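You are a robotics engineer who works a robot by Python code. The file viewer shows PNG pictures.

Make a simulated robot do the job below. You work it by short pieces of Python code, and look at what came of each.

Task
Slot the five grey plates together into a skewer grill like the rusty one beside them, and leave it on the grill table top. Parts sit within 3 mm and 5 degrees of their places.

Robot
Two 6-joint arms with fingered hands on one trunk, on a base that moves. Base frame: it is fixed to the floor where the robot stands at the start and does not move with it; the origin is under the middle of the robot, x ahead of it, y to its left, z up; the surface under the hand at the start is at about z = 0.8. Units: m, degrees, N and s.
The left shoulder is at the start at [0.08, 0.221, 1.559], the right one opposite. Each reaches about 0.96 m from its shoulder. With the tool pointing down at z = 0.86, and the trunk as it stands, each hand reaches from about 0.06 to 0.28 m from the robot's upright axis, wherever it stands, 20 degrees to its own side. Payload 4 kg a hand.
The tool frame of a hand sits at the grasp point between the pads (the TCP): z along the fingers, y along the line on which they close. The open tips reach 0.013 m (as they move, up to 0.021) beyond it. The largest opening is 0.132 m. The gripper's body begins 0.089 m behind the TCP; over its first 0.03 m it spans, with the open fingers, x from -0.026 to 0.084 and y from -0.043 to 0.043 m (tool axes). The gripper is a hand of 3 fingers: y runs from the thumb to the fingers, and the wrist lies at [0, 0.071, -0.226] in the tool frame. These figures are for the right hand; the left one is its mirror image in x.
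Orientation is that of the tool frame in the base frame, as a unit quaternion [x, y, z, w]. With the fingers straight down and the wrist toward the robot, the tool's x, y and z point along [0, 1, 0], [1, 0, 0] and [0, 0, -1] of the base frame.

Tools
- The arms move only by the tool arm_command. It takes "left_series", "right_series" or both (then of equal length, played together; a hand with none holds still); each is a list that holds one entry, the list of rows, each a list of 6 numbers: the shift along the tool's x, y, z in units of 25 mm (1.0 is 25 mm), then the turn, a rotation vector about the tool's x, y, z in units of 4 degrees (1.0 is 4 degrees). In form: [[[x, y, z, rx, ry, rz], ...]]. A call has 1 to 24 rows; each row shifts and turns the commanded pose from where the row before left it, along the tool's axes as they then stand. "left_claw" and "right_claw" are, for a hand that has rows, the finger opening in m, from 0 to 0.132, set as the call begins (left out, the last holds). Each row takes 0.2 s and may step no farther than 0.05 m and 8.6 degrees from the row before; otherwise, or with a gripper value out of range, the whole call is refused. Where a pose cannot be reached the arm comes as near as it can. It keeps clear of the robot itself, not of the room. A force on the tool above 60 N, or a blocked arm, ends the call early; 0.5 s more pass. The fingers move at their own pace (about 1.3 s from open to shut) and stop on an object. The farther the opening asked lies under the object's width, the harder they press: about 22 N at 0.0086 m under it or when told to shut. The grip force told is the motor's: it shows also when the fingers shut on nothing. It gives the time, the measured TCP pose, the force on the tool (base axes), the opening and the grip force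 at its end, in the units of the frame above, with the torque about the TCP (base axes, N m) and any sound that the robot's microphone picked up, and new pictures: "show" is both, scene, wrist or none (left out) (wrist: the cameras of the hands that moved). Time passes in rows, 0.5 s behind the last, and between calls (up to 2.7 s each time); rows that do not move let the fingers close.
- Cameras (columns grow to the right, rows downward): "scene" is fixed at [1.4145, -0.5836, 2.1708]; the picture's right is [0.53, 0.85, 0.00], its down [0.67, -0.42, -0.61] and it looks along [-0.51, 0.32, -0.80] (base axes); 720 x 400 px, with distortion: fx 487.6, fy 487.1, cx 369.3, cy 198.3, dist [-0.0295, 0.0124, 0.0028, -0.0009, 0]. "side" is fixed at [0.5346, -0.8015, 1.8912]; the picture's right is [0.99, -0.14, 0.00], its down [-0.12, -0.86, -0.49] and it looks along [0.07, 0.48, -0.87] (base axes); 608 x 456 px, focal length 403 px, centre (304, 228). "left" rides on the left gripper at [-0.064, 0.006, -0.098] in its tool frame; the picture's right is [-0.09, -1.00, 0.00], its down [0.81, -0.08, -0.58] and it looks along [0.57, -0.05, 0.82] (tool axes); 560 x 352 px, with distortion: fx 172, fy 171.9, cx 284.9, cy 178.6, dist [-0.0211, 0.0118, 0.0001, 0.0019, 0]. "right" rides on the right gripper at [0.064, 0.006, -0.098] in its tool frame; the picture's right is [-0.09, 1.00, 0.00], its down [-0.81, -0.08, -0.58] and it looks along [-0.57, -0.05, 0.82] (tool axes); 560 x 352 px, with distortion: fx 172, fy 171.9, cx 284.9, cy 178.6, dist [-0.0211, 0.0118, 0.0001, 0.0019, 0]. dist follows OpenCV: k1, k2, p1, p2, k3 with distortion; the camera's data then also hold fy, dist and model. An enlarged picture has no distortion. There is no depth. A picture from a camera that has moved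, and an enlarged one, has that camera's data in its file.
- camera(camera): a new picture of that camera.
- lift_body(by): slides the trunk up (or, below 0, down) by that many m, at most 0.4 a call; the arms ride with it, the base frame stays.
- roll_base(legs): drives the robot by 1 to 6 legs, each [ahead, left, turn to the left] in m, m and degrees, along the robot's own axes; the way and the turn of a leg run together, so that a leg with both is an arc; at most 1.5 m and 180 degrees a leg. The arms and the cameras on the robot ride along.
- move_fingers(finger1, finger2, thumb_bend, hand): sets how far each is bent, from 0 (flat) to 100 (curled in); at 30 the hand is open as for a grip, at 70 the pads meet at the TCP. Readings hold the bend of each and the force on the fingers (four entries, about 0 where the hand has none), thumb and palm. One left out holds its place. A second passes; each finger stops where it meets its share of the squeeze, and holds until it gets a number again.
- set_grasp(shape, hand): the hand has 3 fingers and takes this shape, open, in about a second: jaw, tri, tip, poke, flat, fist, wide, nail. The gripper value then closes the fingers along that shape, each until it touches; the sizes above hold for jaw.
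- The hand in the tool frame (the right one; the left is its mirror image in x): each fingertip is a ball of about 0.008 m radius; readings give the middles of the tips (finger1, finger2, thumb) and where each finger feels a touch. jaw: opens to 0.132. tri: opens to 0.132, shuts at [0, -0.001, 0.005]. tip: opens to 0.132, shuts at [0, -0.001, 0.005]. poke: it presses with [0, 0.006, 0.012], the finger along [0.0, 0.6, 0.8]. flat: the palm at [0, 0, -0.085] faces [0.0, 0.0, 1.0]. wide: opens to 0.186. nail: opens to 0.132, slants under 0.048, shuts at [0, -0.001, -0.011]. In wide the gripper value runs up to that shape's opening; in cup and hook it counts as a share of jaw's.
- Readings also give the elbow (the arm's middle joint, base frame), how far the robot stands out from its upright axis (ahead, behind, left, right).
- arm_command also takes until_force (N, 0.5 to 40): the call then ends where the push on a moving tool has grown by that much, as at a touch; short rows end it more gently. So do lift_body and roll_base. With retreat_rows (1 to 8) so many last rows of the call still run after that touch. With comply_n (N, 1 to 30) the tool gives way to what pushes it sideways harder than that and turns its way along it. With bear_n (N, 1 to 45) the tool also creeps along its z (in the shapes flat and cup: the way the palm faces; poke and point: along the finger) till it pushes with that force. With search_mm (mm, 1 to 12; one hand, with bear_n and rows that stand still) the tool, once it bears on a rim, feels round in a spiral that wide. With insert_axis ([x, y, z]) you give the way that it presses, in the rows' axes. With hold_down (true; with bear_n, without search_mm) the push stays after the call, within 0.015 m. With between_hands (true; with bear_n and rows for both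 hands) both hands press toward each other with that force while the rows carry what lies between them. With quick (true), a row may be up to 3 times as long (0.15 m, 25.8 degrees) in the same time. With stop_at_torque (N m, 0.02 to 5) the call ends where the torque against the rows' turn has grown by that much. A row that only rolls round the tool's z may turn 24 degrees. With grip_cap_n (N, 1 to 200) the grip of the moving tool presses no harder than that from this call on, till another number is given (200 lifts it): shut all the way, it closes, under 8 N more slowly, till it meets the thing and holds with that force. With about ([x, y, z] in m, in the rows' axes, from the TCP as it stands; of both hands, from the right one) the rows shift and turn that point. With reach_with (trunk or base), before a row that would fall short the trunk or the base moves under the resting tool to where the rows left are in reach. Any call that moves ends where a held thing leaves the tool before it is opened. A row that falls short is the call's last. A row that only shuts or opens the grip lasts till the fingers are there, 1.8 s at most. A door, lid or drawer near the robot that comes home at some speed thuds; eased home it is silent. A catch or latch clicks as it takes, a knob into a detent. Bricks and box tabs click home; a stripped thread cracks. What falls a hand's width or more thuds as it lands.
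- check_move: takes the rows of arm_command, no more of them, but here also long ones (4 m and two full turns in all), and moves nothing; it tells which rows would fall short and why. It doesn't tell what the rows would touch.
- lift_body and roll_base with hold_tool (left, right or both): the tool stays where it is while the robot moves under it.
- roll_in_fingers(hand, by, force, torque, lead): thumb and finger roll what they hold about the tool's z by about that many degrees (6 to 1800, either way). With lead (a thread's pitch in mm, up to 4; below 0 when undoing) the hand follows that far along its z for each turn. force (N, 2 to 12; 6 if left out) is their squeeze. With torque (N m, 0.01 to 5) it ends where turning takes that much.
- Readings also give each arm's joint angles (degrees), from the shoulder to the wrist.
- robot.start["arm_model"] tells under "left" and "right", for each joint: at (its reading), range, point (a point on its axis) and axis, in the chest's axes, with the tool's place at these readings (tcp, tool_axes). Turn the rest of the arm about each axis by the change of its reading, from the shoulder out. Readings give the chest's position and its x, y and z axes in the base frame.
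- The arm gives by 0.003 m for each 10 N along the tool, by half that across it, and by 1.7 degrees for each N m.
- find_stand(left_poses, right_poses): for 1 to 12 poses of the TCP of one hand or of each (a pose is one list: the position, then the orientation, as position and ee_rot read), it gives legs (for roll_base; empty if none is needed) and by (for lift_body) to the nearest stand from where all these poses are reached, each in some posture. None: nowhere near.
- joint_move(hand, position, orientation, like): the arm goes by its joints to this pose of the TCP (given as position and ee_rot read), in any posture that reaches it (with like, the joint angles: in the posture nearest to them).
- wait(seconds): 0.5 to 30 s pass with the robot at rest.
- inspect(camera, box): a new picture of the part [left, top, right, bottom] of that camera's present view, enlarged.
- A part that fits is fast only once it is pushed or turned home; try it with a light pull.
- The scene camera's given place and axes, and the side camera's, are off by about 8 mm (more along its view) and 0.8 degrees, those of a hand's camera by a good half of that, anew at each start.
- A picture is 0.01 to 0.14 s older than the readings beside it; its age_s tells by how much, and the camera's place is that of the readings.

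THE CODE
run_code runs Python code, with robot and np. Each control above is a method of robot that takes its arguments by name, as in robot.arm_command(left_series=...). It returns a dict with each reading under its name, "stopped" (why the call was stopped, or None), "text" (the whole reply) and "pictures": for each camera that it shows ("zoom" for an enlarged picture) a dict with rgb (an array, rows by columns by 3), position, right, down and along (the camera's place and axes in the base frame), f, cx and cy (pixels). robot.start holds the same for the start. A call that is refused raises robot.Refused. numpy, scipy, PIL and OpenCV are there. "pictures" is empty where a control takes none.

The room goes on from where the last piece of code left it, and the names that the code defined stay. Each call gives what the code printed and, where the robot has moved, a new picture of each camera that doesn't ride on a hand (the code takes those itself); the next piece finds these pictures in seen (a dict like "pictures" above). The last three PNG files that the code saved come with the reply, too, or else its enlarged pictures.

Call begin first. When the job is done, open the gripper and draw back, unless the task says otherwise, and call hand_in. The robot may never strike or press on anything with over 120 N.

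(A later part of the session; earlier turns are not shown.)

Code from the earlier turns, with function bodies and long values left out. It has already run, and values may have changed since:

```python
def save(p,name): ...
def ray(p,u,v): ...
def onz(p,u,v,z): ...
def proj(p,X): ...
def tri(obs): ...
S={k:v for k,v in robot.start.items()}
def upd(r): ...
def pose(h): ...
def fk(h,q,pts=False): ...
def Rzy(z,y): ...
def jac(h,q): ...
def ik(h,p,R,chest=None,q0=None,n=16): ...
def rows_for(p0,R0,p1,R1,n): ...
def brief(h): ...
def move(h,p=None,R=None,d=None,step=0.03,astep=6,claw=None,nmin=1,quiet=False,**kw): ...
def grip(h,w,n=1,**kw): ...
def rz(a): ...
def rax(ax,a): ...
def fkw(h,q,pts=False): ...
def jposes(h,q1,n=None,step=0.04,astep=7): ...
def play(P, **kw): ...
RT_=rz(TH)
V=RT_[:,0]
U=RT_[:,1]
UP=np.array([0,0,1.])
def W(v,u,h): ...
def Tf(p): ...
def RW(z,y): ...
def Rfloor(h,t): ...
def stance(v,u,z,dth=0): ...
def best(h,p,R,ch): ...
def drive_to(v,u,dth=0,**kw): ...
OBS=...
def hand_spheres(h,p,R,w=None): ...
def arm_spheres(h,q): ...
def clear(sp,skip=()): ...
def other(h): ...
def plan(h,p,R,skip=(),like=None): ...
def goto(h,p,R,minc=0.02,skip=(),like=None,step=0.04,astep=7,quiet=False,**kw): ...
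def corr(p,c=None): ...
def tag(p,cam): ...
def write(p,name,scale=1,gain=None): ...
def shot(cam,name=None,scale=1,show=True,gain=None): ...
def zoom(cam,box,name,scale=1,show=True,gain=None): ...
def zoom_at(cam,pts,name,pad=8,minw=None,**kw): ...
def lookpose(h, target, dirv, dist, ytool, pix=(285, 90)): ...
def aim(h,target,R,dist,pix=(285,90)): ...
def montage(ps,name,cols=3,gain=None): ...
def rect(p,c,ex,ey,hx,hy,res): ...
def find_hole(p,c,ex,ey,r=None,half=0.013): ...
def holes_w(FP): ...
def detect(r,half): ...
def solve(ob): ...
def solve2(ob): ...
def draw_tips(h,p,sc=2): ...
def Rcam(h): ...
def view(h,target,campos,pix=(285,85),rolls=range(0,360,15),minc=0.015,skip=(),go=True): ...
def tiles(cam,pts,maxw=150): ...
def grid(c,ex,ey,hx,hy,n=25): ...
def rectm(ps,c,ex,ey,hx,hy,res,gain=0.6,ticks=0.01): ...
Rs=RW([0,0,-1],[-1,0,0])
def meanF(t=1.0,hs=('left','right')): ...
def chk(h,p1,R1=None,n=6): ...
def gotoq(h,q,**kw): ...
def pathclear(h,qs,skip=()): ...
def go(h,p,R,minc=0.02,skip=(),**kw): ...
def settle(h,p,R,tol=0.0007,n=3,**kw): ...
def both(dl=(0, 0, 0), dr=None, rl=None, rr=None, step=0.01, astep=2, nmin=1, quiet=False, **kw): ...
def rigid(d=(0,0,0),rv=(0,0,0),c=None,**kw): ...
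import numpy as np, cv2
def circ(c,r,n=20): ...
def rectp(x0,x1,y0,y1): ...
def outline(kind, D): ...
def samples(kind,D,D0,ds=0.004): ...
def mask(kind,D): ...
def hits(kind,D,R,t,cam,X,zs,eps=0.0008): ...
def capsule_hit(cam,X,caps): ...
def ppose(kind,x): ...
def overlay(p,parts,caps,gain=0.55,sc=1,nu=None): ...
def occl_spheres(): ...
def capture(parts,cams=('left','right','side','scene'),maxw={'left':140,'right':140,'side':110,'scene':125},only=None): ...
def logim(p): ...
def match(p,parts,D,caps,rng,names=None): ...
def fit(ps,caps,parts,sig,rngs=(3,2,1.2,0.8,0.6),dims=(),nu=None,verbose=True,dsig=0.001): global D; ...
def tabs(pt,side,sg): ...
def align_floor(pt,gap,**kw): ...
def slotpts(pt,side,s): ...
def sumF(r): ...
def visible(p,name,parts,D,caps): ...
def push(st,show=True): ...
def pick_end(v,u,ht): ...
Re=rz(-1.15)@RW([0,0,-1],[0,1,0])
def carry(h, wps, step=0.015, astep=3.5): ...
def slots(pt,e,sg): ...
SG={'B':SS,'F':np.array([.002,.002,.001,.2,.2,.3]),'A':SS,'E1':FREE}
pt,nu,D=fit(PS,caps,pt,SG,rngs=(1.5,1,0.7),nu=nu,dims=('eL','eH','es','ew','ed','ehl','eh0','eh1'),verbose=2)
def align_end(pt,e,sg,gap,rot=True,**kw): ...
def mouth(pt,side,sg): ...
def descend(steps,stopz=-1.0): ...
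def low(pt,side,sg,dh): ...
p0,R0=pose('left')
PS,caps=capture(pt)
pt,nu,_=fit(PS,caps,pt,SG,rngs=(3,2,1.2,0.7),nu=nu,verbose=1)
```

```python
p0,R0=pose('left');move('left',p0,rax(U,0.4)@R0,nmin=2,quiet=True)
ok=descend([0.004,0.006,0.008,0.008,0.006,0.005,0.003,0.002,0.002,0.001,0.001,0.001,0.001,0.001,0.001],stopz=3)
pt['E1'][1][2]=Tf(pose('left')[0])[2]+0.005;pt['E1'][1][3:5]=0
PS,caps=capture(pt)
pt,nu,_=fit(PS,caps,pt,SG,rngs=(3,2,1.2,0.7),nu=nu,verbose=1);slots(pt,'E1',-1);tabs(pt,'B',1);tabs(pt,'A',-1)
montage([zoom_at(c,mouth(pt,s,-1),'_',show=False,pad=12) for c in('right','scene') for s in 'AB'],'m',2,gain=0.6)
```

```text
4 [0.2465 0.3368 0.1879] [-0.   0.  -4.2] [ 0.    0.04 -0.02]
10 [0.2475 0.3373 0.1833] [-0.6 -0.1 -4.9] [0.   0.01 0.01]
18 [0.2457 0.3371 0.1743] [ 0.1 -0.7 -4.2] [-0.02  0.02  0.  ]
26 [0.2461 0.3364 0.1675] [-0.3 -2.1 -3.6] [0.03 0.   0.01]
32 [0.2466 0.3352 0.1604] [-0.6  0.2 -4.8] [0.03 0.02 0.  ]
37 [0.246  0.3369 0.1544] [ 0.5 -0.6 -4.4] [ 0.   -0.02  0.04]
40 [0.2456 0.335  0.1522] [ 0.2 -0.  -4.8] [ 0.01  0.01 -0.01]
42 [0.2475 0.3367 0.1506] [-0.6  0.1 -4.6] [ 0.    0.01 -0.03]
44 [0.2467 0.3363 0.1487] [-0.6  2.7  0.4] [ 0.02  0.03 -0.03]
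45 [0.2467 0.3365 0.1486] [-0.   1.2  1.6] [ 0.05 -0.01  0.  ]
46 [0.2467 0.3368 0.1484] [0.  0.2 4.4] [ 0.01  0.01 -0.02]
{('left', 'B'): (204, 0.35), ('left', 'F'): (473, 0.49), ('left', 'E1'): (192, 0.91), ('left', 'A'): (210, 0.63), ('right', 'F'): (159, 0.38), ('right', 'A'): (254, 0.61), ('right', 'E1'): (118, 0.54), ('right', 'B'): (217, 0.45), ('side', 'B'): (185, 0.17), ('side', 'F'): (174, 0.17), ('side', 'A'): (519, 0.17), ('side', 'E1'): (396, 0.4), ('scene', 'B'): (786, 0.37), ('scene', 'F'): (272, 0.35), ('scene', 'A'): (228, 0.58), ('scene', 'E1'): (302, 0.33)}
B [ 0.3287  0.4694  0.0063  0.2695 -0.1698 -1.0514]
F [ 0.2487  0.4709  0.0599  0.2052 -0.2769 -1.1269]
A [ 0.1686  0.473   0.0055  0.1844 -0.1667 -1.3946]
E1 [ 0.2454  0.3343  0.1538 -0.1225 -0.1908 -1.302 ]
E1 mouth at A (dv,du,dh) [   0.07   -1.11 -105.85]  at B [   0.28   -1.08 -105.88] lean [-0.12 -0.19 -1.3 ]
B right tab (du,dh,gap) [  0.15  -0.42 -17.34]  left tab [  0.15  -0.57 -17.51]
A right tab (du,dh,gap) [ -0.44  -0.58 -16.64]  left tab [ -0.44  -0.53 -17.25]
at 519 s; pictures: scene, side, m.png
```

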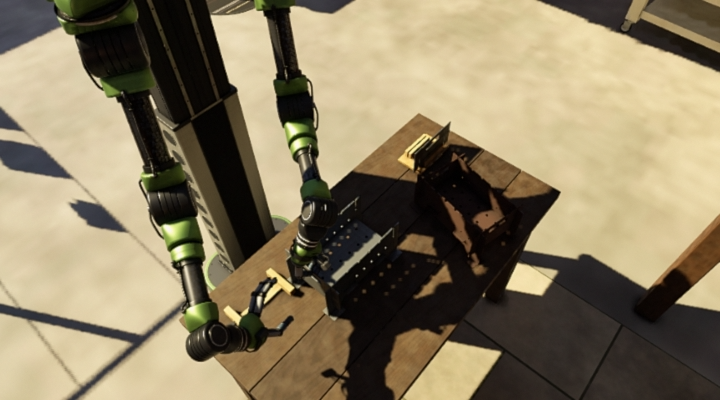

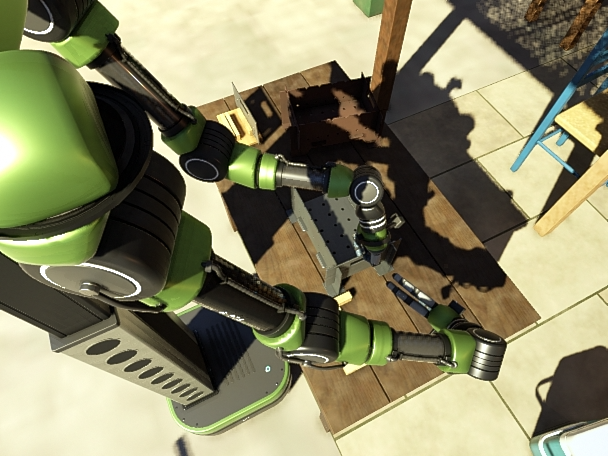

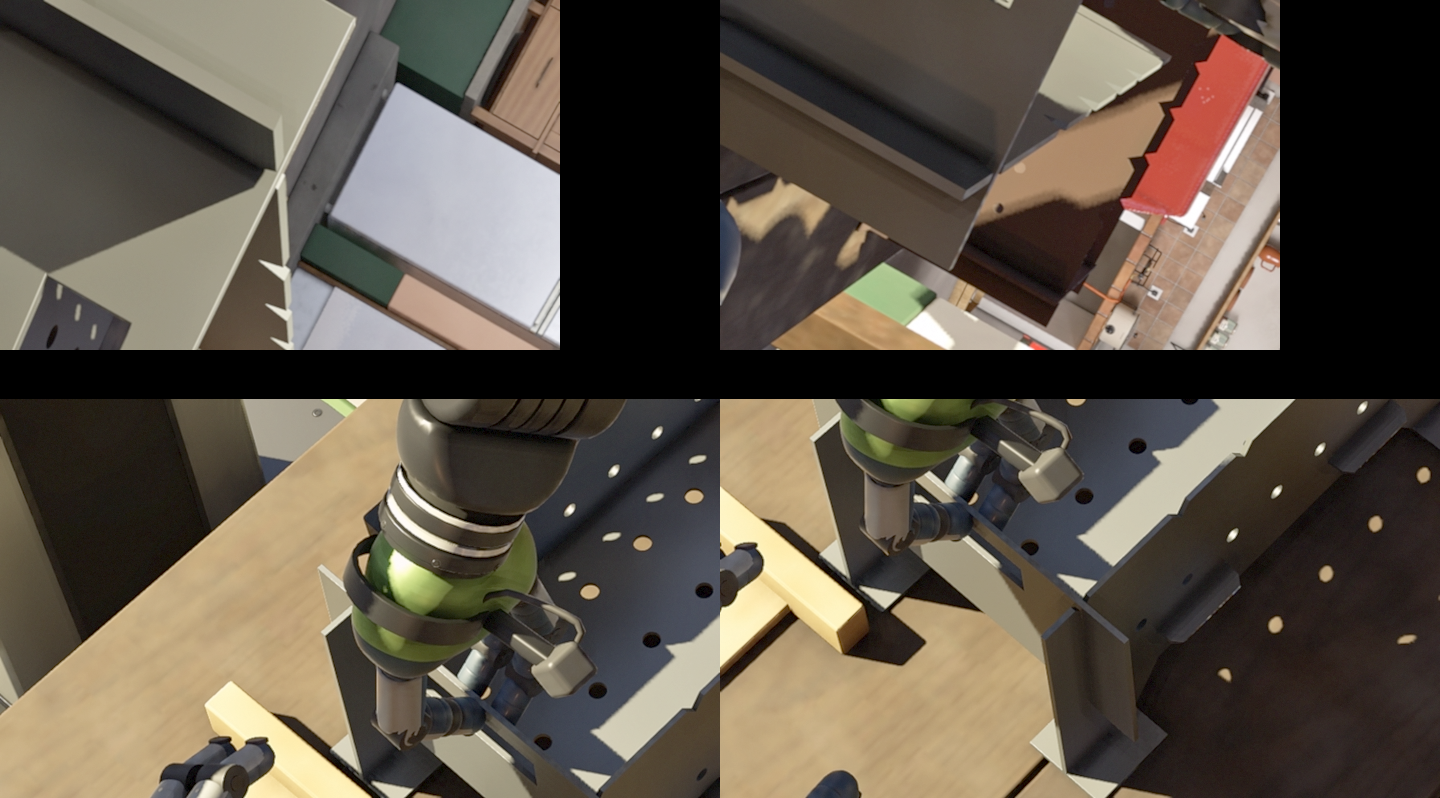

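```python
move('left',d=0.0012*UP,nmin=2,quiet=True)
grip('left',0.012,n=2);grip('left',0.035,n=2)
move('left',d=0.07*UP,step=0.012,quiet=True,until_force=3)
del OBS['held'];OBS['E1']=([0.2454,0.3343,0.10],[0.112,0.003,0.055],-1.2)
carry('left',[(W(0.24,0.58,0.24),Re),(W(0.19,0.80,0.24),rz(-30)@Rs),(W(0.1768,1.029,0.20),Rs)],step=0.03,astep=6)
c=W(0.1768,1.03,0.121)
T2=tiles('left',grid(c,U,V,0.12,0.01))
montage([rectm(T2,c,-U,-V,0.13,0.02,0.00025)],'m',1)
```

```text
left p [ 0.7436 -0.3642  0.9482] z [-0.0202  0.0619 -0.9979] y [-0.2553  0.9647  0.065 ] F [0.5, 0.3, 0.4] T [0.0, 0.0, -0.03] w 0.0107 gf 0.1 q [-34.8, 20.9, 0.0, 66.7, 32.4, -69.8, 115.2]
  bend [67.0, 66.0, 67.0] ff [0.0, 0.0, 0.1, 0.0, 0.1, 0.0] tips [[-0.0121, 0.0145, 0.0055], [0.0118, 0.0133, 0.0046], [0.0001, -0.0146, 0.004]] None
left p [ 0.7436 -0.3642  0.948 ] z [-0.0202  0.0619 -0.9979] y [-0.2553  0.9647  0.065 ] F [-0.3, 0.2, 0.0] T [0.0, 0.01, 0.0] w 0.034 gf 0.1 q [-34.8, 20.9, 0.0, 66.7, 32.4, -69.8, 115.2]
  bend [59.0, 59.0, 60.0] ff [0.0, 0.1, 0.0, 0.0, 0.1, 0.1] tips [[-0.0121, 0.025, 0.0056], [0.0117, 0.0246, 0.0048], [-0.0001, -0.0268, 0.0051]] None
margins 14.0 0.08092100798519372
left p [0.4642 0.2733 0.9969] z [-0.0012 -0.0016 -1.    ] y [-0.9529 -0.3033  0.0016] F [0.0, -0.2, -0.7] T [0.03, -0.02, 0.01] w 0.034 gf 0.0 q [51.5, 9.3, 0.0, 90.1, 31.6, -74.5, 126.5]
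at 535 s; pictures: scene, side, m.png
```

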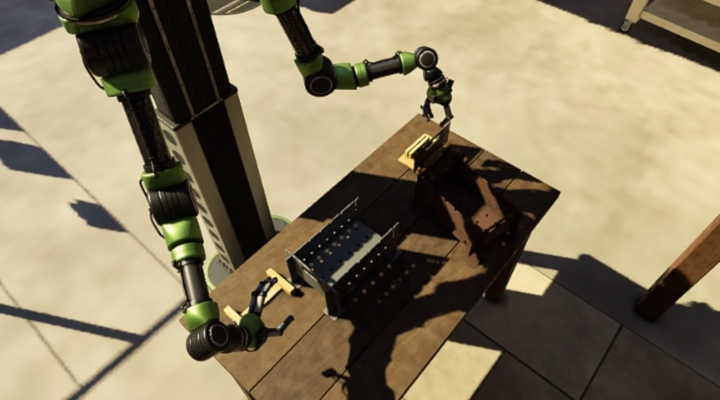

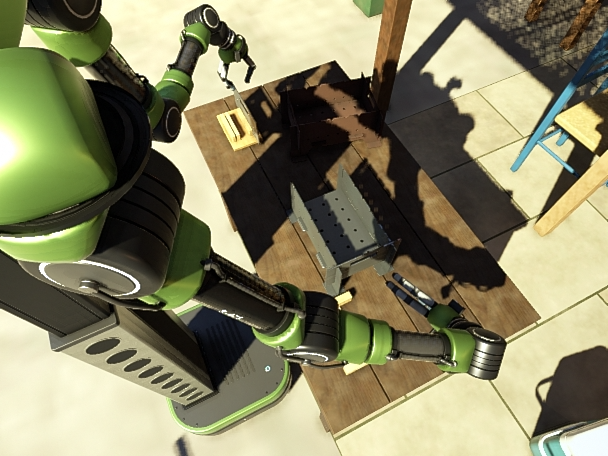

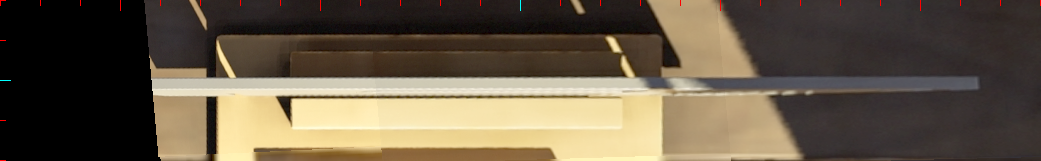

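```python
print(clear(hand_spheres('left',W(0.176,1.0275,0.116),Rs,0.03),skip=('rack',)))
pick_end(0.1762,1.0275,0.1205)
assert S['left_mean force'][2]<-4
carry('left',[(W(0.172,1.027,0.29),Rs),(W(0.18,0.80,0.29),rz(-30)@Rs),(W(0.24,0.64,0.285),Re),(W(0.252,0.607,0.28),Re)])
meanF(hs=['left'])
OBS['held']=([0.252,0.607,0.22],[0.115,0.006,0.07],0)
print(view('right',W(0.25,0.607,0.16),W(0.24,0.38,0.26),pix=(285,125),minc=0.04,go=False) is not None)
```

```text
(0.063, 'rusty', 5)
left p [0.4655 0.2721 0.9969] z [-0.004 -0.002 -1.   ] y [-0.9529 -0.3033  0.0044] F [-0.3, 0.3, -0.3] T [0.03, 0.04, 0.01] w 0.0292 gf 0.2 q [51.4, 9.3, 0.0, 90.2, 31.5, -74.5, 126.6]
  bend [61.0, 61.0, 61.0] ff [0.0, 0.0, 0.0, 0.0, 0.1, 0.0] tips [[-0.0121, 0.0232, 0.0058], [0.0121, 0.023, 0.0065], [0.0, -0.0241, 0.0042]] None
left at [0.1756 1.0257 0.1528] err [-0.6 -1.8  1.8] deg [-0.11  0.35  0.34] F [-0.4, 0.2, -0.5]
left at [0.1747 1.027  0.1157] err [-1.5 -0.5 -0.3] deg [ 0.16 -0.03 -0.07] F [-0.3, -1.3, 0.1]
left p [0.4645 0.2709 0.9137] z [-0.0004  0.0028 -1.    ] y [-0.9525 -0.3045 -0.0004] F [-0.6, 0.2, 0.3] T [-0.03, 0.01, -0.02] w 0.0126 gf 0.1 q [51.3, 9.8, 0.0, 75.5, 34.5, -62.3, 118.3]
  bend [67.0, 67.0, 66.0] ff [0.0, 0.1, 0.0, 0.0, 0.1, 0.1] tips [[-0.012, 0.0124, 0.0055], [0.0122, 0.0123, 0.005], [-0.0002, -0.0144, 0.0042]] None
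left p [0.4654 0.2712 0.9129] z [-0.0044  0.0007 -1.    ] y [-0.9529 -0.3033  0.004 ] F [-0.3, 0.3, -2.1] T [-0.01, 0.0, 0.0] w 0.0025 gf 22.4 q [51.3, 9.8, 0.0, 75.5, 34.5, -62.3, 118.3]
  bend [71.0, 71.0, 74.0] ff [9.0, 9.1, 0.0, 0.1, 17.8, 0.1] tips [[-0.0123, 0.0069, 0.0047], [0.0122, 0.0075, 0.0048], [0.0004, -0.0076, 0.0025]] None
left meanF(vuh) [-0.3  -0.1  -1.97] T [-0.02  0.03  0.01] p [0.1759 1.0267 0.1153] w 0.0025 gf 21.8 ff [9.0, 9.0, 0.0, 0.0, 17.8, 0.1] bend [71.0, 71.0, 74.0]
left meanF(vuh) [-0.27 -0.22 -4.96] T [0.   0.04 0.03] p [0.1766 1.0268 0.1289] w 0.0023 gf 22.5 ff [9.3, 9.5, 0.0, 0.0, 18.3, 0.0] bend [71.0, 71.0, 69.0]
left meanF(vuh) [-0.14 -0.15 -4.87] T [-0.    0.02 -0.04] p [0.1768 1.0268 0.1682] w 0.0023 gf 22.1 ff [9.0, 9.2, 0.0, 0.0, 17.8, 0.1] bend [71.0, 71.0, 69.0]
margins 4.0 0.32281035890211085
left p [ 0.6663 -0.1048  1.0762] z [-0.0026  0.0037 -1.    ] y [-0.283   0.9591  0.0042] F [0.8, 0.2, -4.2] T [0.0, 0.0, -0.06] w 0.0013 gf 21.8 q [-0.7, 8.5, 0.0, 104.8, 42.4, -108.1, 104.8]
left meanF(vuh) [ 0.07  0.1  -4.72] T [ 0.02  0.   -0.04] p [0.2521 0.6067 0.2783] w 0.0013 gf 22.1 ff [9.1, 8.8, 0.0, 0.0, 17.7, 0.0] bend [71.0, 71.0, 69.0]
no view 3
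False
at 566 s; pictures: scene, side
```

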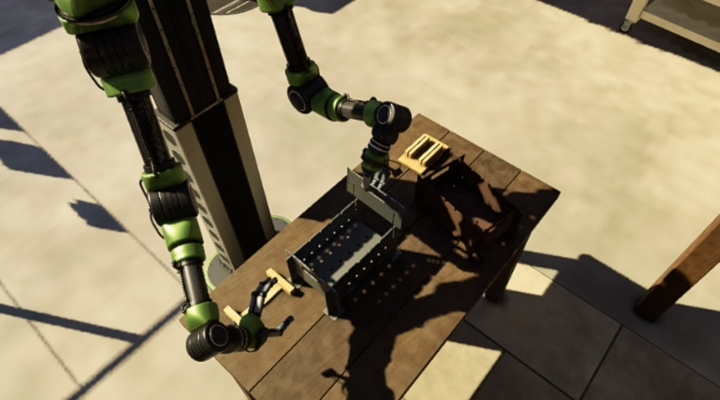

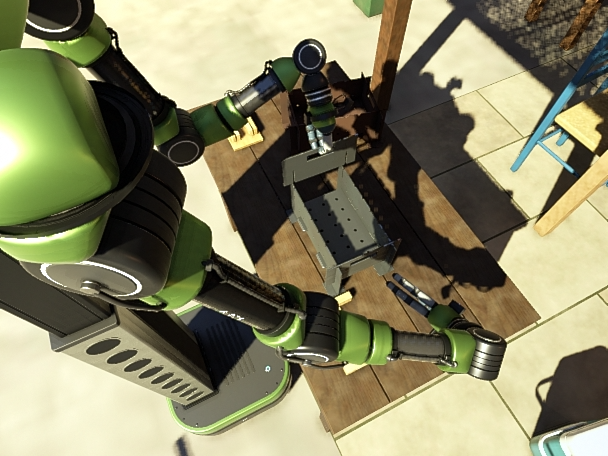

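```python
p0,R0=pose('right');R1=rax(V,-8)@R0
carry('right',[(p0+0.08*UP,R0),(p0+0.075*UP+0.19*U,R1)],step=0.02)
print(clear(hand_spheres('right',*pose('right'))))
pl=Tf(pose('left')[0]);pt['E2']=('end',np.array([pl[0],pl[1]-0.001,pl[2]+0.0048,0,0,-1.15]))
SG['E2']=np.array([.005,.005,.005,3,2,3]);SG['E1']=np.array([.002,.002,.002,1,.3,.3])
PS,caps=capture(pt)
pt,nu,_=fit(PS,caps,pt,SG,rngs=(6,4,3,2,1.2,0.8),nu=nu|{'left':np.zeros(6),'right':np.zeros(6)},verbose=2);slots(pt,'E2',1)
def ov(cam,pts,pad=6): return overlay(zoom_at(cam,pts,'_',show=False,pad=pad),pt,caps,nu=nu)
def epts(e):
    R,t=ppose('end',pt[e][1]);return [t+R@[a,b,0] for a in(-.115,.115) for b in(0,-.135)]
montage([ov(c,epts('E2')) for c in('right','side','scene','left')],'m',2)
```

```text
margins 17.0 0.120456645058539
right p [ 0.7488 -0.3056  1.07  ] z [-0.4662  0.7851 -0.4078] y [-0.5944  0.0634  0.8017] F [-0.3, 0.0, 0.6] T [-0.02, 0.0, 0.02] w 0.1102 gf 0.1 q [4.5, 9.8, 0.0, 88.8, 32.7, -88.3, -123.2]
(0.059, 'B', 2)
{('left', 'B'): (704, 0.51), ('left', 'F'): (597, 0.57), ('left', 'E2'): (248, 0.79), ('left', 'E1'): (163, 0.28), ('left', 'A'): (326, 0.65), ('right', 'F'): (617, 0.41), ('right', 'E1'): (42, 0.11), ('right', 'A'): (315, 0.66), ('right', 'B'): (393, 0.4), ('right', 'E2'): (221, 0.66), ('side', 'B'): (149, 0.27), ('side', 'F'): (202, 0.25), ('side', 'A'): (315, 0.26), ('side', 'E2'): (255, 0.51), ('scene', 'B'): (539, 0.34), ('scene', 'F'): (190, 0.49), ('scene', 'A'): (317, 0.59), ('scene', 'E2'): (365, 0.4), ('scene', 'E1'): (142, 0.49)}
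B [ 0.3291  0.4681  0.006   0.3055 -0.2314 -1.072 ]
F [ 0.2491  0.4694  0.0598  0.2214 -0.2871 -1.1605]
A [ 0.1687  0.4717  0.0053  0.2029 -0.1014 -1.4771]
E1 [ 0.2453  0.3356  0.1536 -1.5299 -0.3008 -1.3645]
E2 [ 0.2527  0.6073  0.2855 -2.5784  0.2001 -1.8511]
{'left': array([ 1.1,  0.5,  0.3,  2.2, -4.5, -1.5]), 'right': array([ 0.6,  0.5,  1.5, -3.8,  5.2, -0.7]), 'scene': array([ 2.1,  1.2, -1.4, -0.1, -0.7,  0.2]), 'side': array([-0.3, -0.2, -0.4, -0.3,  1.4, -0.2])} {}
E2 mouth at A (dv,du,dh) [-0.13 -1.8  25.88]  at B [ 1.79 -3.08 24.39] lean [-2.58  0.2  -1.85]
at 571 s; pictures: scene, side, m.png
```

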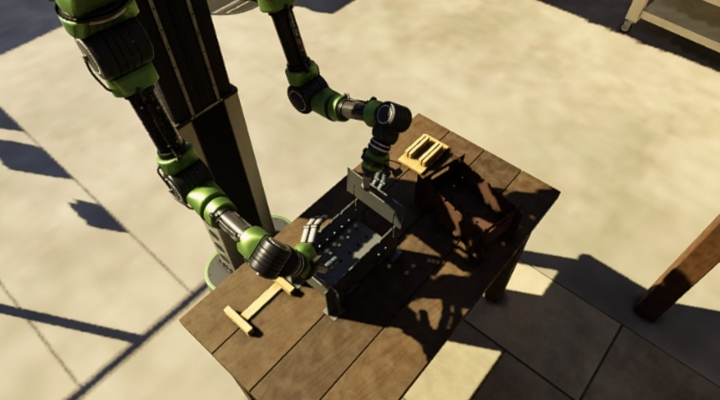

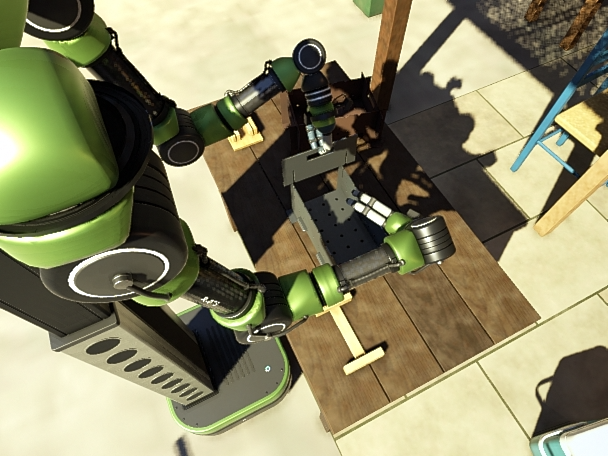

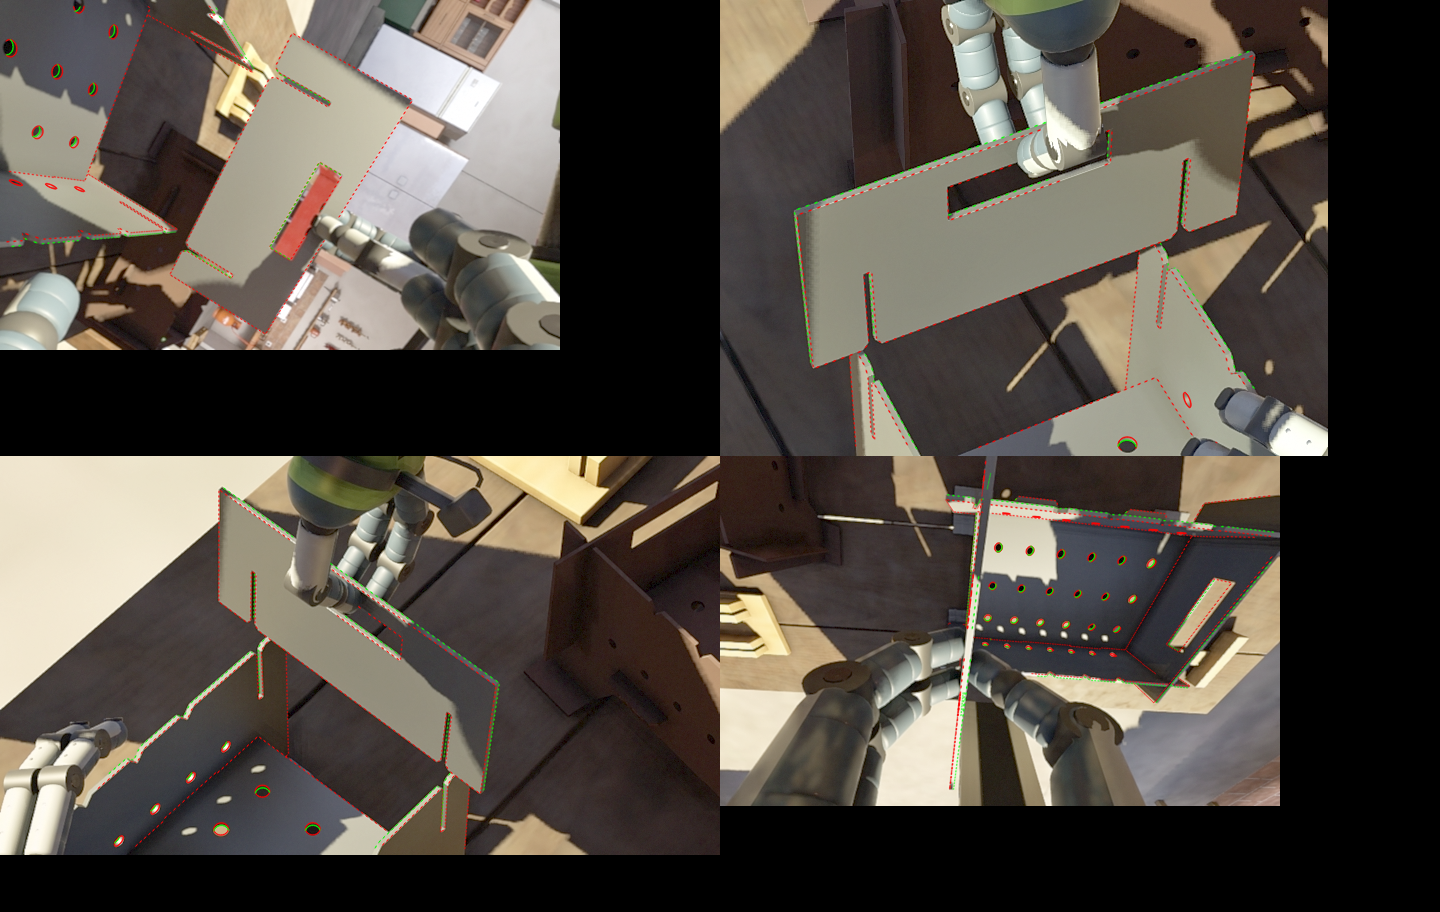

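```python
pt=align_end(pt,'E2',1,0.005,step=0.004,until_force=2);meanF(hs=['left'])
PS,caps=capture(pt)
pt,nu,_=fit(PS,caps,pt,SG,rngs=(3,2,1.2,0.7),nu=nu,verbose=1);e=slots(pt,'E2',1)
montage([zoom_at(c,mouth(pt,s,1),'_',show=False,pad=3) for c in('right','scene') for s in 'AB'],'m',2,gain=0.6)
```

```text
shift [ -1.8121  -2.2912 -20.0036] rot [ 2.8169 -0.6168  0.4669]
left meanF(vuh) [-0.05 -0.11 -4.89] T [ 0.04 -0.01  0.01] p [0.2497 0.6048 0.2604] w 0.0014 gf 22.4 ff [9.2, 8.5, 0.0, 0.1, 17.5, 0.0] bend [71.0, 71.0, 69.0]
{('left', 'B'): (602, 0.4), ('left', 'F'): (859, 0.7), ('left', 'E2'): (264, 0.54), ('left', 'E1'): (293, 1.04), ('left', 'A'): (501, 0.74), ('right', 'F'): (618, 0.4), ('right', 'E1'): (45, 0.09), ('right', 'A'): (323, 0.69), ('right', 'E2'): (178, 0.54), ('right', 'B'): (396, 0.42), ('side', 'B'): (141, 0.25), ('side', 'F'): (206, 0.37), ('side', 'A'): (328, 0.25), ('side', 'E2'): (261, 0.57), ('scene', 'B'): (557, 0.38), ('scene', 'F'): (185, 0.55), ('scene', 'A'): (316, 0.64), ('scene', 'E2'): (369, 0.63), ('scene', 'E1'): (145, 0.61)}
B [ 0.3294  0.4681  0.0055  0.253  -0.2408 -1.054 ]
F [ 0.2493  0.4696  0.0593  0.2129 -0.3494 -1.139 ]
A [ 0.1689  0.4719  0.0047  0.2383 -0.1134 -1.4525]
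E1 [ 0.2461  0.335   0.1546 -1.2873 -0.1682 -1.2871]
E2 [ 0.2499  0.6044  0.2657 -0.2019 -0.0239 -1.3103]
E2 mouth at A (dv,du,dh) [-2.67 -1.35  6.2 ]  at B [-0.74 -1.16  5.39] lean [-0.2  -0.02 -1.31]
at 573 s; pictures: scene, side, m.png
```

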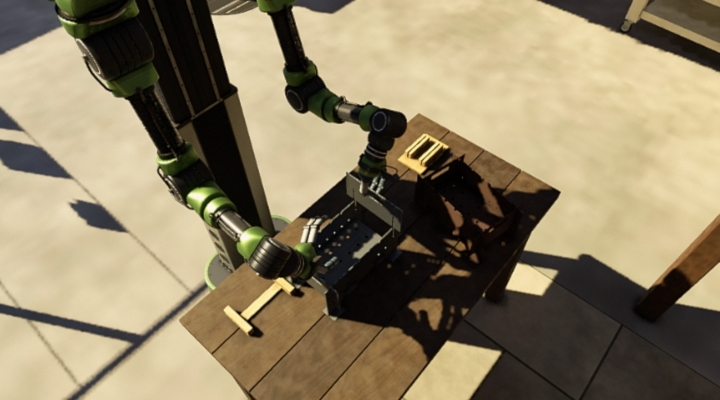

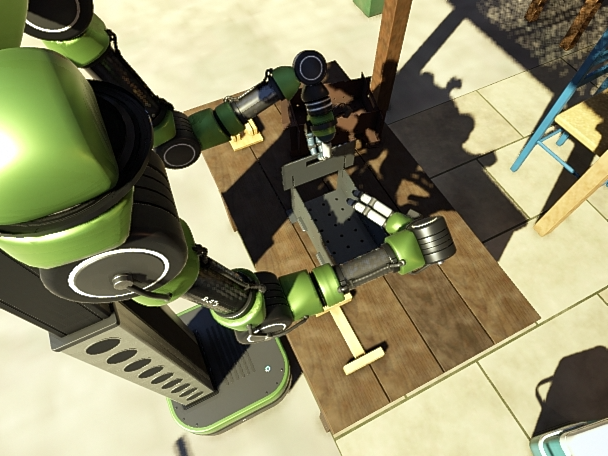

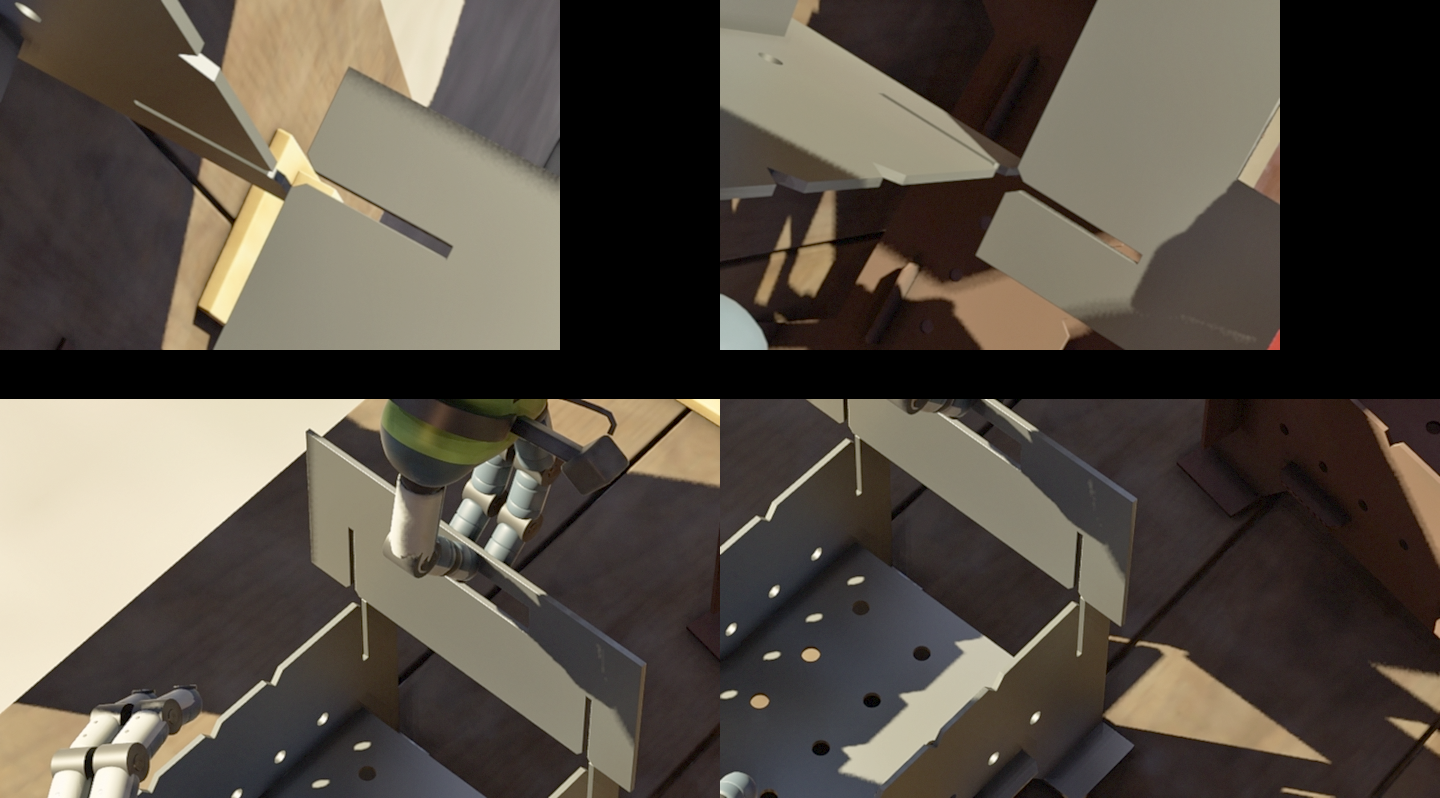

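```python
pt=align_end(pt,'E2',1,0.003,rot=False,step=0.002)
PS,caps=capture(pt)
pt,nu,_=fit(PS,caps,pt,SG,rngs=(2,1.2,0.7),nu=nu,verbose=0);e=slots(pt,'E2',1)
assert np.abs(e[:,:2].mean(0)).max()<1.5
move('left',d=-RT_@[e[:,0].mean()/1000,e[:,1].mean()/1000,0]*0.7,quiet=True,nmin=2)
z0=Tf(pose('left')[0])[2]
ok=descend([0.004,0.003,0.004,0.006,0.01,0.012,0.012],stopz=1.0)
pt['E2'][1][2]+=Tf(pose('left')[0])[2]-z0
PS,caps=capture(pt)
pt,nu,_=fit(PS,caps,pt,SG,rngs=(3,2,1.2,0.7),nu=nu,verbose=1);e=slots(pt,'E2',1)
montage([ov(c,epts('E2')) for c in('right','side','scene','left')],'m',2)
```

```text
shift [ 1.7333  1.2264 -2.7871] rot [0. 0. 0.]
E2 mouth at A (dv,du,dh) [0.18 1.07 3.38]  at B [2.23 0.9  2.3 ] lean [ 0.16 -0.01 -1.38]
4 [0.251  0.6067 0.2523] [ 0.1  0.1 -4.8] [ 0.03 -0.01  0.02]
7 [0.2505 0.6061 0.2498] [-0.2 -0.1 -4.7] [ 0.03 -0.01 -0.02]
11 [0.2509 0.6058 0.2466] [-0.1  0.2 -5. ] [-0.01 -0.02 -0.01]
17 [0.2507 0.606  0.239 ] [ 0.4  0.2 -4.9] [ 0.01 -0.04  0.04]
27 [0.2516 0.6047 0.2285] [ 0.1  0.1 -4.5] [0.03 0.   0.02]
39 [0.2506 0.6055 0.2184] [ 0.2  0.2 -4.5] [ 0.04 -0.    0.02]
51 [0.2508 0.6061 0.2062] [ 0.4  0.4 -4.6] [ 0.01 -0.03  0.01]
{('left', 'B'): (593, 0.42), ('left', 'F'): (1038, 0.72), ('left', 'E2'): (248, 0.55), ('left', 'E1'): (152, 0.89), ('left', 'A'): (505, 0.67), ('right', 'F'): (698, 0.39), ('right', 'E1'): (55, 0.1), ('right', 'A'): (312, 0.71), ('right', 'E2'): (156, 0.54), ('right', 'B'): (416, 0.44), ('side', 'B'): (144, 0.28), ('side', 'F'): (214, 0.31), ('side', 'A'): (302, 0.27), ('side', 'E2'): (218, 0.59), ('scene', 'B'): (536, 0.39), ('scene', 'F'): (204, 0.55), ('scene', 'A'): (255, 0.62), ('scene', 'E2'): (330, 0.6), ('scene', 'E1'): (139, 0.46)}
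B [ 0.3291  0.4681  0.0056  0.1942 -0.2255 -1.0323]
F [ 0.2491  0.4696  0.0592  0.1702 -0.2873 -1.12  ]
A [ 0.1687  0.4719  0.0047  0.1832 -0.1399 -1.4565]
E1 [ 0.2467  0.3354  0.1543 -1.4241  0.4799 -0.9944]
E2 [ 0.2519  0.6059  0.2109  0.0069 -0.9136 -1.3162]
E2 mouth at A (dv,du,dh) [  1.09   0.33 -49.81]  at B [  2.95   0.43 -48.1 ] lean [ 0.01 -0.91 -1.32]
at 589 s; pictures: scene, side, m.png
```

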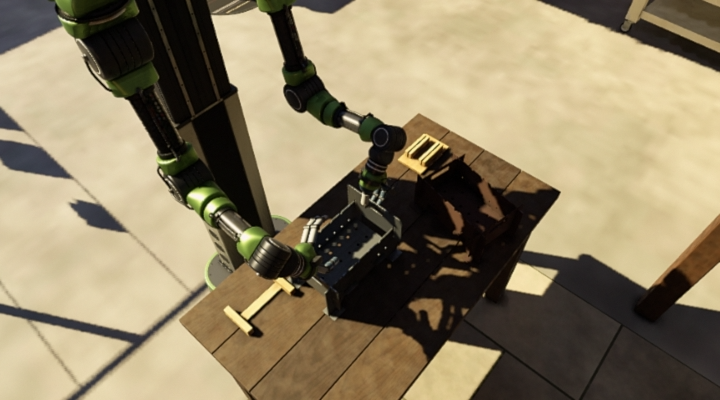

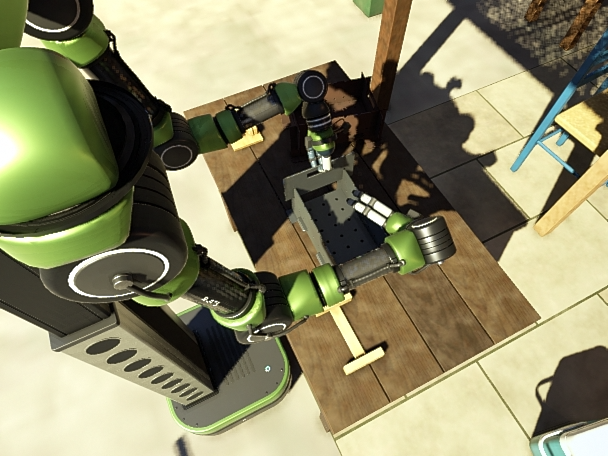

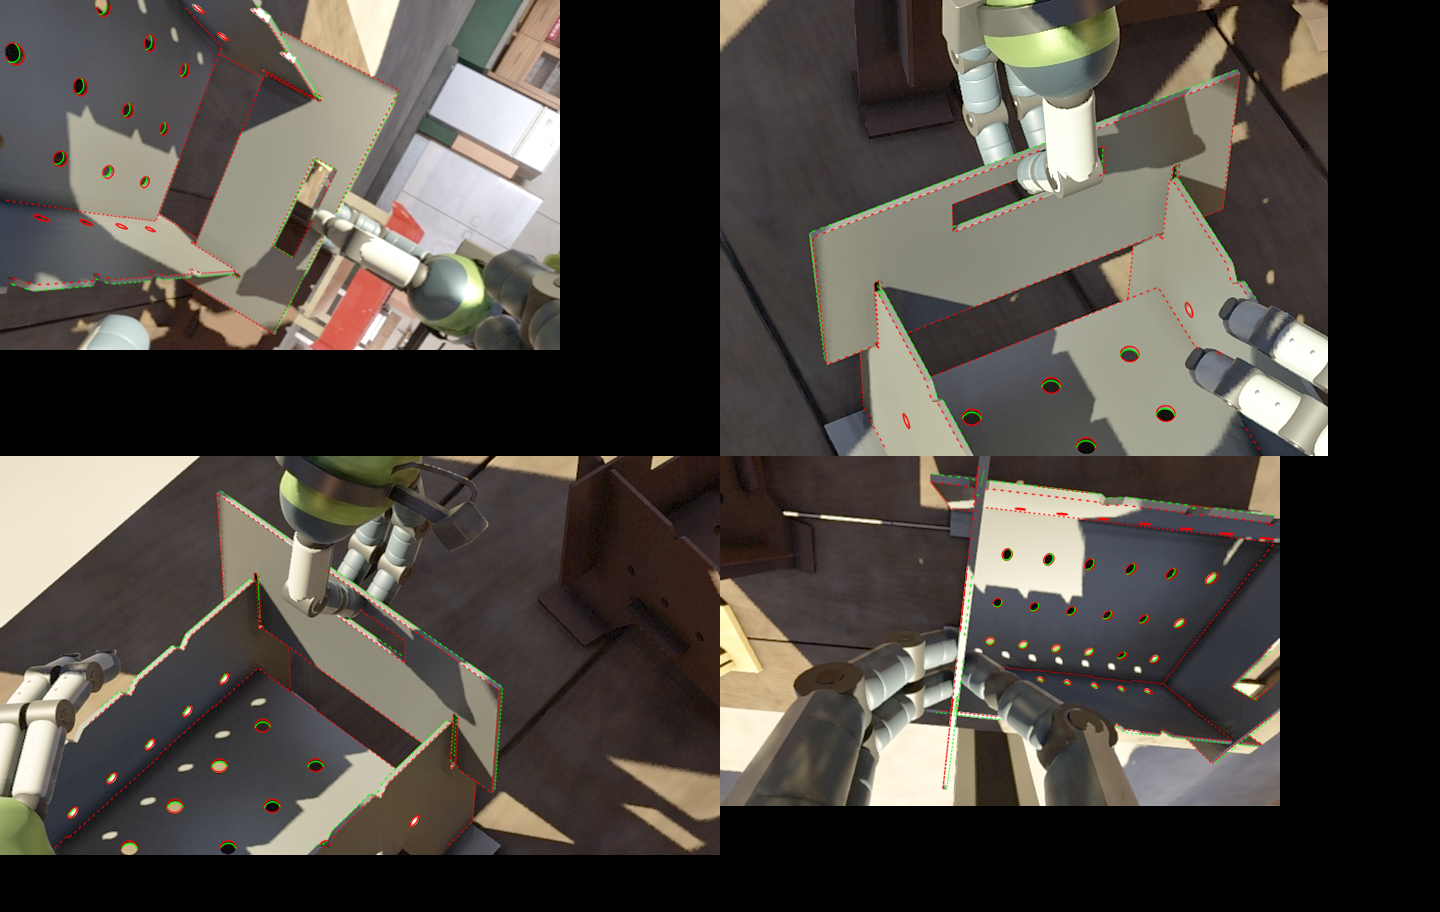

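```python
pt=align_end(pt,'E2',1,-0.051,step=0.002)
PS,caps=capture(pt)
pt,nu,_=fit(PS,caps,pt,SG,rngs=(2,1.2,0.7),nu=nu,verbose=0);e=slots(pt,'E2',1)
move('left',d=-RT_@[e[:,0].mean()/1000,e[:,1].mean()/1000,0]*0.6,quiet=True,nmin=2)
z0=Tf(pose('left')[0])[2];cor=np.zeros(3)
for i in range(14):
    move('left',d=-0.001*UP+RT_@cor,nmin=2,quiet=True)
    r=upd(robot.wait(seconds=0.6));F=np.array(r['left_mean force'])@RT_;z=Tf(r['left_position'])[2]
    print(Tf(r['left_position']),np.round(F,1),np.round(np.array(r['left_ft_torque'])@RT_,2),r['left_finger forces'])
    cor=np.array([np.clip(F[0]*0.0001,-.0004,.0004) if abs(F[0])>1 else 0,np.clip(F[1]*0.0002,-.0005,.0005) if abs(F[1])>1 else 0,0])
    if F[2]>14 or z<z0-0.0105: break
pt['E2'][1][2]+=Tf(pose('left')[0])[2]-z0
PS,caps=capture(pt)
pt,nu,_=fit(PS,caps,pt,SG,rngs=(3,2,1.2,0.7),nu=nu,verbose=1);e=slots(pt,'E2',1)
montage([ov(c,epts('E2')) for c in('right','side')],'m',2)
```

```text
shift [-0.8449 -0.6797 -2.0264] rot [ 0.1965  0.6035 -0.0404]
E2 mouth at A (dv,du,dh) [  1.11   0.61 -54.14]  at B [  2.8    0.35 -49.44] lean [ 0.06 -1.96 -1.44]
[0.2488 0.6044 0.2026] [ 2.3  0.3 -3.6] [ 0.04 -0.02  0.03] [9.9, 8.4, 0.0, 0.1, 17.8, 0.0]
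[0.248  0.6035 0.2032] [ 3.1  0.6 -3.2] [ 0.04 -0.07  0.03] [10.0, 8.6, 0.0, 0.1, 17.8, 0.0]
[0.25   0.6045 0.2015] [ 2.   0.4 -3.9] [ 0.02 -0.01  0.  ] [9.9, 8.4, 0.0, 0.1, 17.9, 0.1]
[0.2509 0.6043 0.1981] [ 2.1  0.3 -3.7] [ 0.05 -0.02  0.02] [9.5, 8.7, 0.1, 0.0, 18.0, 0.0]
[0.251  0.604  0.1977] [ 2.7  0.4 -2.9] [ 0.02 -0.01  0.  ] [9.7, 8.8, 0.0, 0.1, 18.0, 0.0]
[0.2506 0.6039 0.1974] [ 3.9  0.3 -2.2] [0.02 0.   0.  ] [9.6, 9.0, 0.1, 0.0, 18.2, 0.0]
[0.2504 0.6041 0.197 ] [ 3.9  0.7 -0.9] [-0.01 -0.02  0.  ] [9.6, 9.2, 0.0, 0.1, 18.3, 0.0]
[0.2506 0.6038 0.1985] [2.2 0.1 1.2] [ 0.06 -0.03 -0.01] [9.7, 9.4, 0.0, 0.1, 18.8, 0.1]
[0.2483 0.6038 0.1953] [-1.2  0.4  1. ] [ 0.04 -0.06  0.  ] [10.0, 9.5, 0.0, 0.0, 18.9, 0.0]
[0.2482 0.604  0.1965] [-3.5  0.7  1.7] [ 0.04 -0.    0.  ] [10.0, 9.7, 0.1, 0.1, 19.5, 0.0]
[0.2484 0.6038 0.1962] [-5.1  1.   2.5] [ 0.03 -0.01  0.01] [10.2, 10.2, 0.1, 0.0, 19.4, 0.0]
[0.2488 0.6042 0.1942] [-5.3  0.1  4.7] [-0.01 -0.02  0.01] [10.4, 10.3, 0.0, 0.0, 20.6, 0.0]
[0.2486 0.604  0.194 ] [-3.9  0.5  6.8] [ 0.01  0.01 -0.01] [10.6, 11.0, 0.0, 0.0, 20.8, 0.1]
[0.2485 0.604  0.1938] [-3.  -0.2  6.3] [ 0.03 -0.08 -0.02] [10.3, 10.8, 0.0, 0.0, 21.3, 0.1]
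{('left', 'B'): (654, 0.3), ('left', 'F'): (987, 0.8), ('left', 'E2'): (304, 0.88), ('left', 'A'): (418, 0.63), ('left', 'E1'): (107, 0.48), ('right', 'F'): (695, 0.4), ('right', 'E1'): (53, 0.23), ('right', 'A'): (271, 0.85), ('right', 'E2'): (146, 0.49), ('right', 'B'): (405, 0.41), ('side', 'B'): (129, 0.28), ('side', 'F'): (212, 0.23), ('side', 'A'): (309, 0.27), ('side', 'E2'): (220, 0.51), ('scene', 'B'): (519, 0.35), ('scene', 'F'): (179, 0.54), ('scene', 'A'): (258, 0.63), ('scene', 'E2'): (290, 0.54), ('scene', 'E1'): (131, 0.43)}
B [ 0.3286  0.4684  0.0054  0.2362 -0.2177 -1.0432]
F [ 0.2483  0.4699  0.0591  0.2253 -0.3445 -1.1455]
A [ 0.168   0.472   0.0047  0.1857 -0.1387 -1.3443]
E1 [ 0.2467  0.3355  0.154  -1.4122 -0.0271 -1.2451]
E2 [ 0.2475  0.6044  0.2008  0.9856 -2.1815 -1.303 ]
E2 mouth at A (dv,du,dh) [  0.06   0.49 -61.57]  at B [  1.36   0.47 -56.26] lean [ 0.99 -2.18 -1.3 ]
at 608 s; pictures: scene, side, m.png
```

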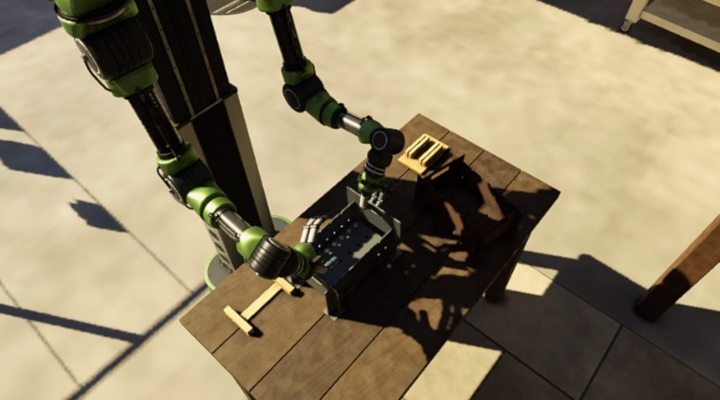

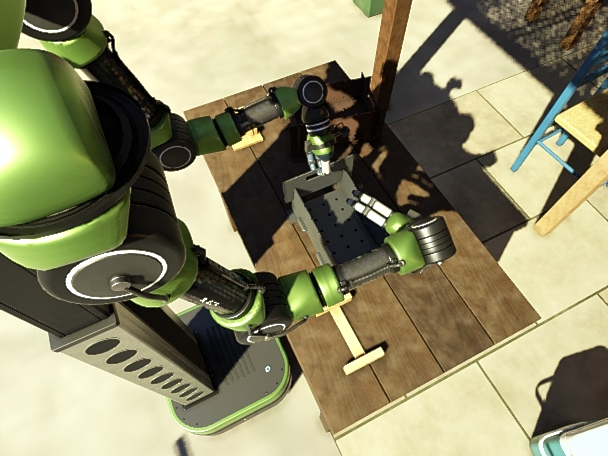

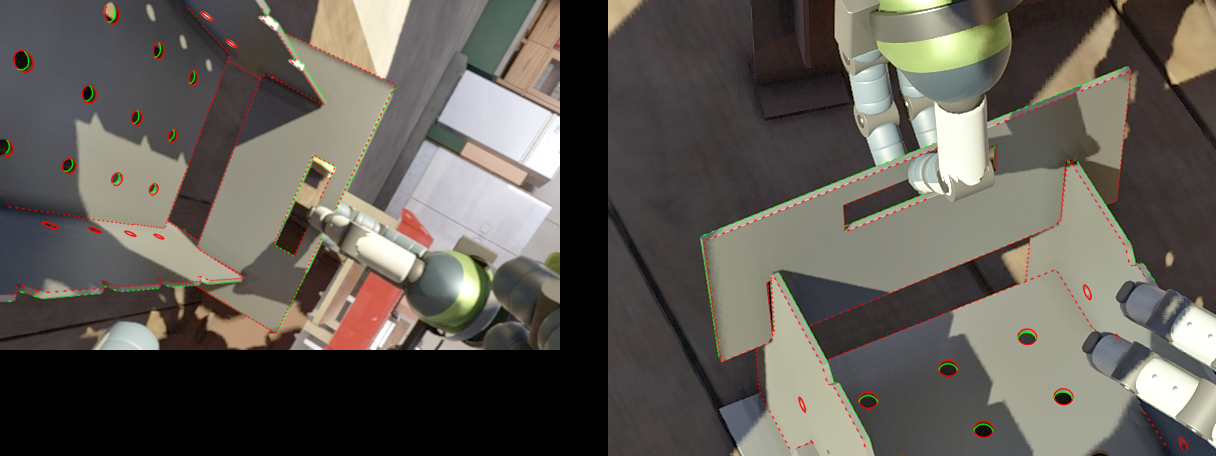

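```python
z0=Tf(pose('left')[0])[2]
for i in range(8):
    move('left',d=0.0008*V-(0.0005*UP if i>1 else 0),nmin=2,quiet=True)
    r=upd(robot.wait(seconds=0.6));F=np.array(r['left_mean force'])@RT_;z=Tf(r['left_position'])[2]
    print(Tf(r['left_position']),np.round(F,1),np.round(np.array(r['left_ft_torque'])@RT_,2),r['left_finger forces'])
    if F[2]>14 or F[2]<-1 or F[0]<-9: break
pt['E2'][1][2]+=Tf(pose('left')[0])[2]-z0;pt['E2'][1][4]=-1.2
PS,caps=capture(pt)
pt,nu,_=fit(PS,caps,pt,SG,rngs=(4,3,2,1.2,0.7),nu=nu,verbose=1);e=slots(pt,'E2',1);tabs(pt,'B',1);tabs(pt,'A',-1)
montage([ov(c,epts('E2')) for c in('right','side')],'m',2)
```

```text
[0.2486 0.6039 0.1939] [-3.1  0.5  5.1] [ 0.05 -0.02 -0.02] [10.2, 10.8, 0.0, 0.0, 20.5, 0.0]
[0.2486 0.6037 0.1937] [-3.8  1.   6.6] [ 0.04 -0.02 -0.02] [10.6, 11.2, 0.0, 0.1, 20.6, 0.0]
[0.2489 0.6036 0.1937] [-6.5  1.1  8.1] [-0.02 -0.02 -0.04] [10.6, 11.3, 0.1, 0.0, 20.8, 0.0]
[0.2482 0.605  0.1945] [-8.6  0.6  8.4] [ 0.04 -0.01 -0.02] [10.8, 11.3, 0.1, 0.1, 21.5, 0.1]
[0.2489 0.6045 0.1936] [-9.2  1.4 10.6] [-0.   -0.01 -0.01] [10.9, 11.9, 0.0, 0.0, 21.2, 0.1]
{('left', 'B'): (490, 0.83), ('left', 'F'): (713, 1.04), ('left', 'E2'): (305, 0.67), ('left', 'A'): (476, 0.68), ('left', 'E1'): (116, 0.58), ('right', 'F'): (688, 0.39), ('right', 'E1'): (53, 0.18), ('right', 'A'): (264, 0.87), ('right', 'E2'): (157, 0.77), ('right', 'B'): (411, 0.43), ('side', 'B'): (120, 0.36), ('side', 'F'): (217, 0.23), ('side', 'A'): (309, 0.29), ('side', 'E2'): (225, 0.6), ('scene', 'B'): (529, 0.44), ('scene', 'F'): (195, 0.54), ('scene', 'A'): (262, 0.71), ('scene', 'E2'): (297, 0.55), ('scene', 'E1'): (132, 0.48)}
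B [ 0.3276  0.4682  0.0058  0.1752 -0.3465 -1.1693]
F [ 0.2471  0.47    0.059   0.1137 -0.1595 -0.9868]
A [ 0.1668  0.4716  0.0048  0.074  -0.0898 -1.2254]
E1 [ 0.2459  0.3356  0.1543 -1.3859  0.4129 -0.9407]
E2 [ 0.2464  0.6046  0.2002  1.3111 -2.225  -1.5056]
E2 mouth at A (dv,du,dh) [  0.54   1.68 -62.13]  at B [  1.28   0.95 -57.04] lean [ 1.31 -2.22 -1.51]
B right tab (du,dh,gap) [  0.57  -1.05 -17.31]  left tab [  0.57  -1.19 -16.89]
A right tab (du,dh,gap) [ -0.28  -0.67 -16.51]  left tab [ -0.28  -0.58 -17.06]
at 613 s; pictures: scene, side, m.png
```

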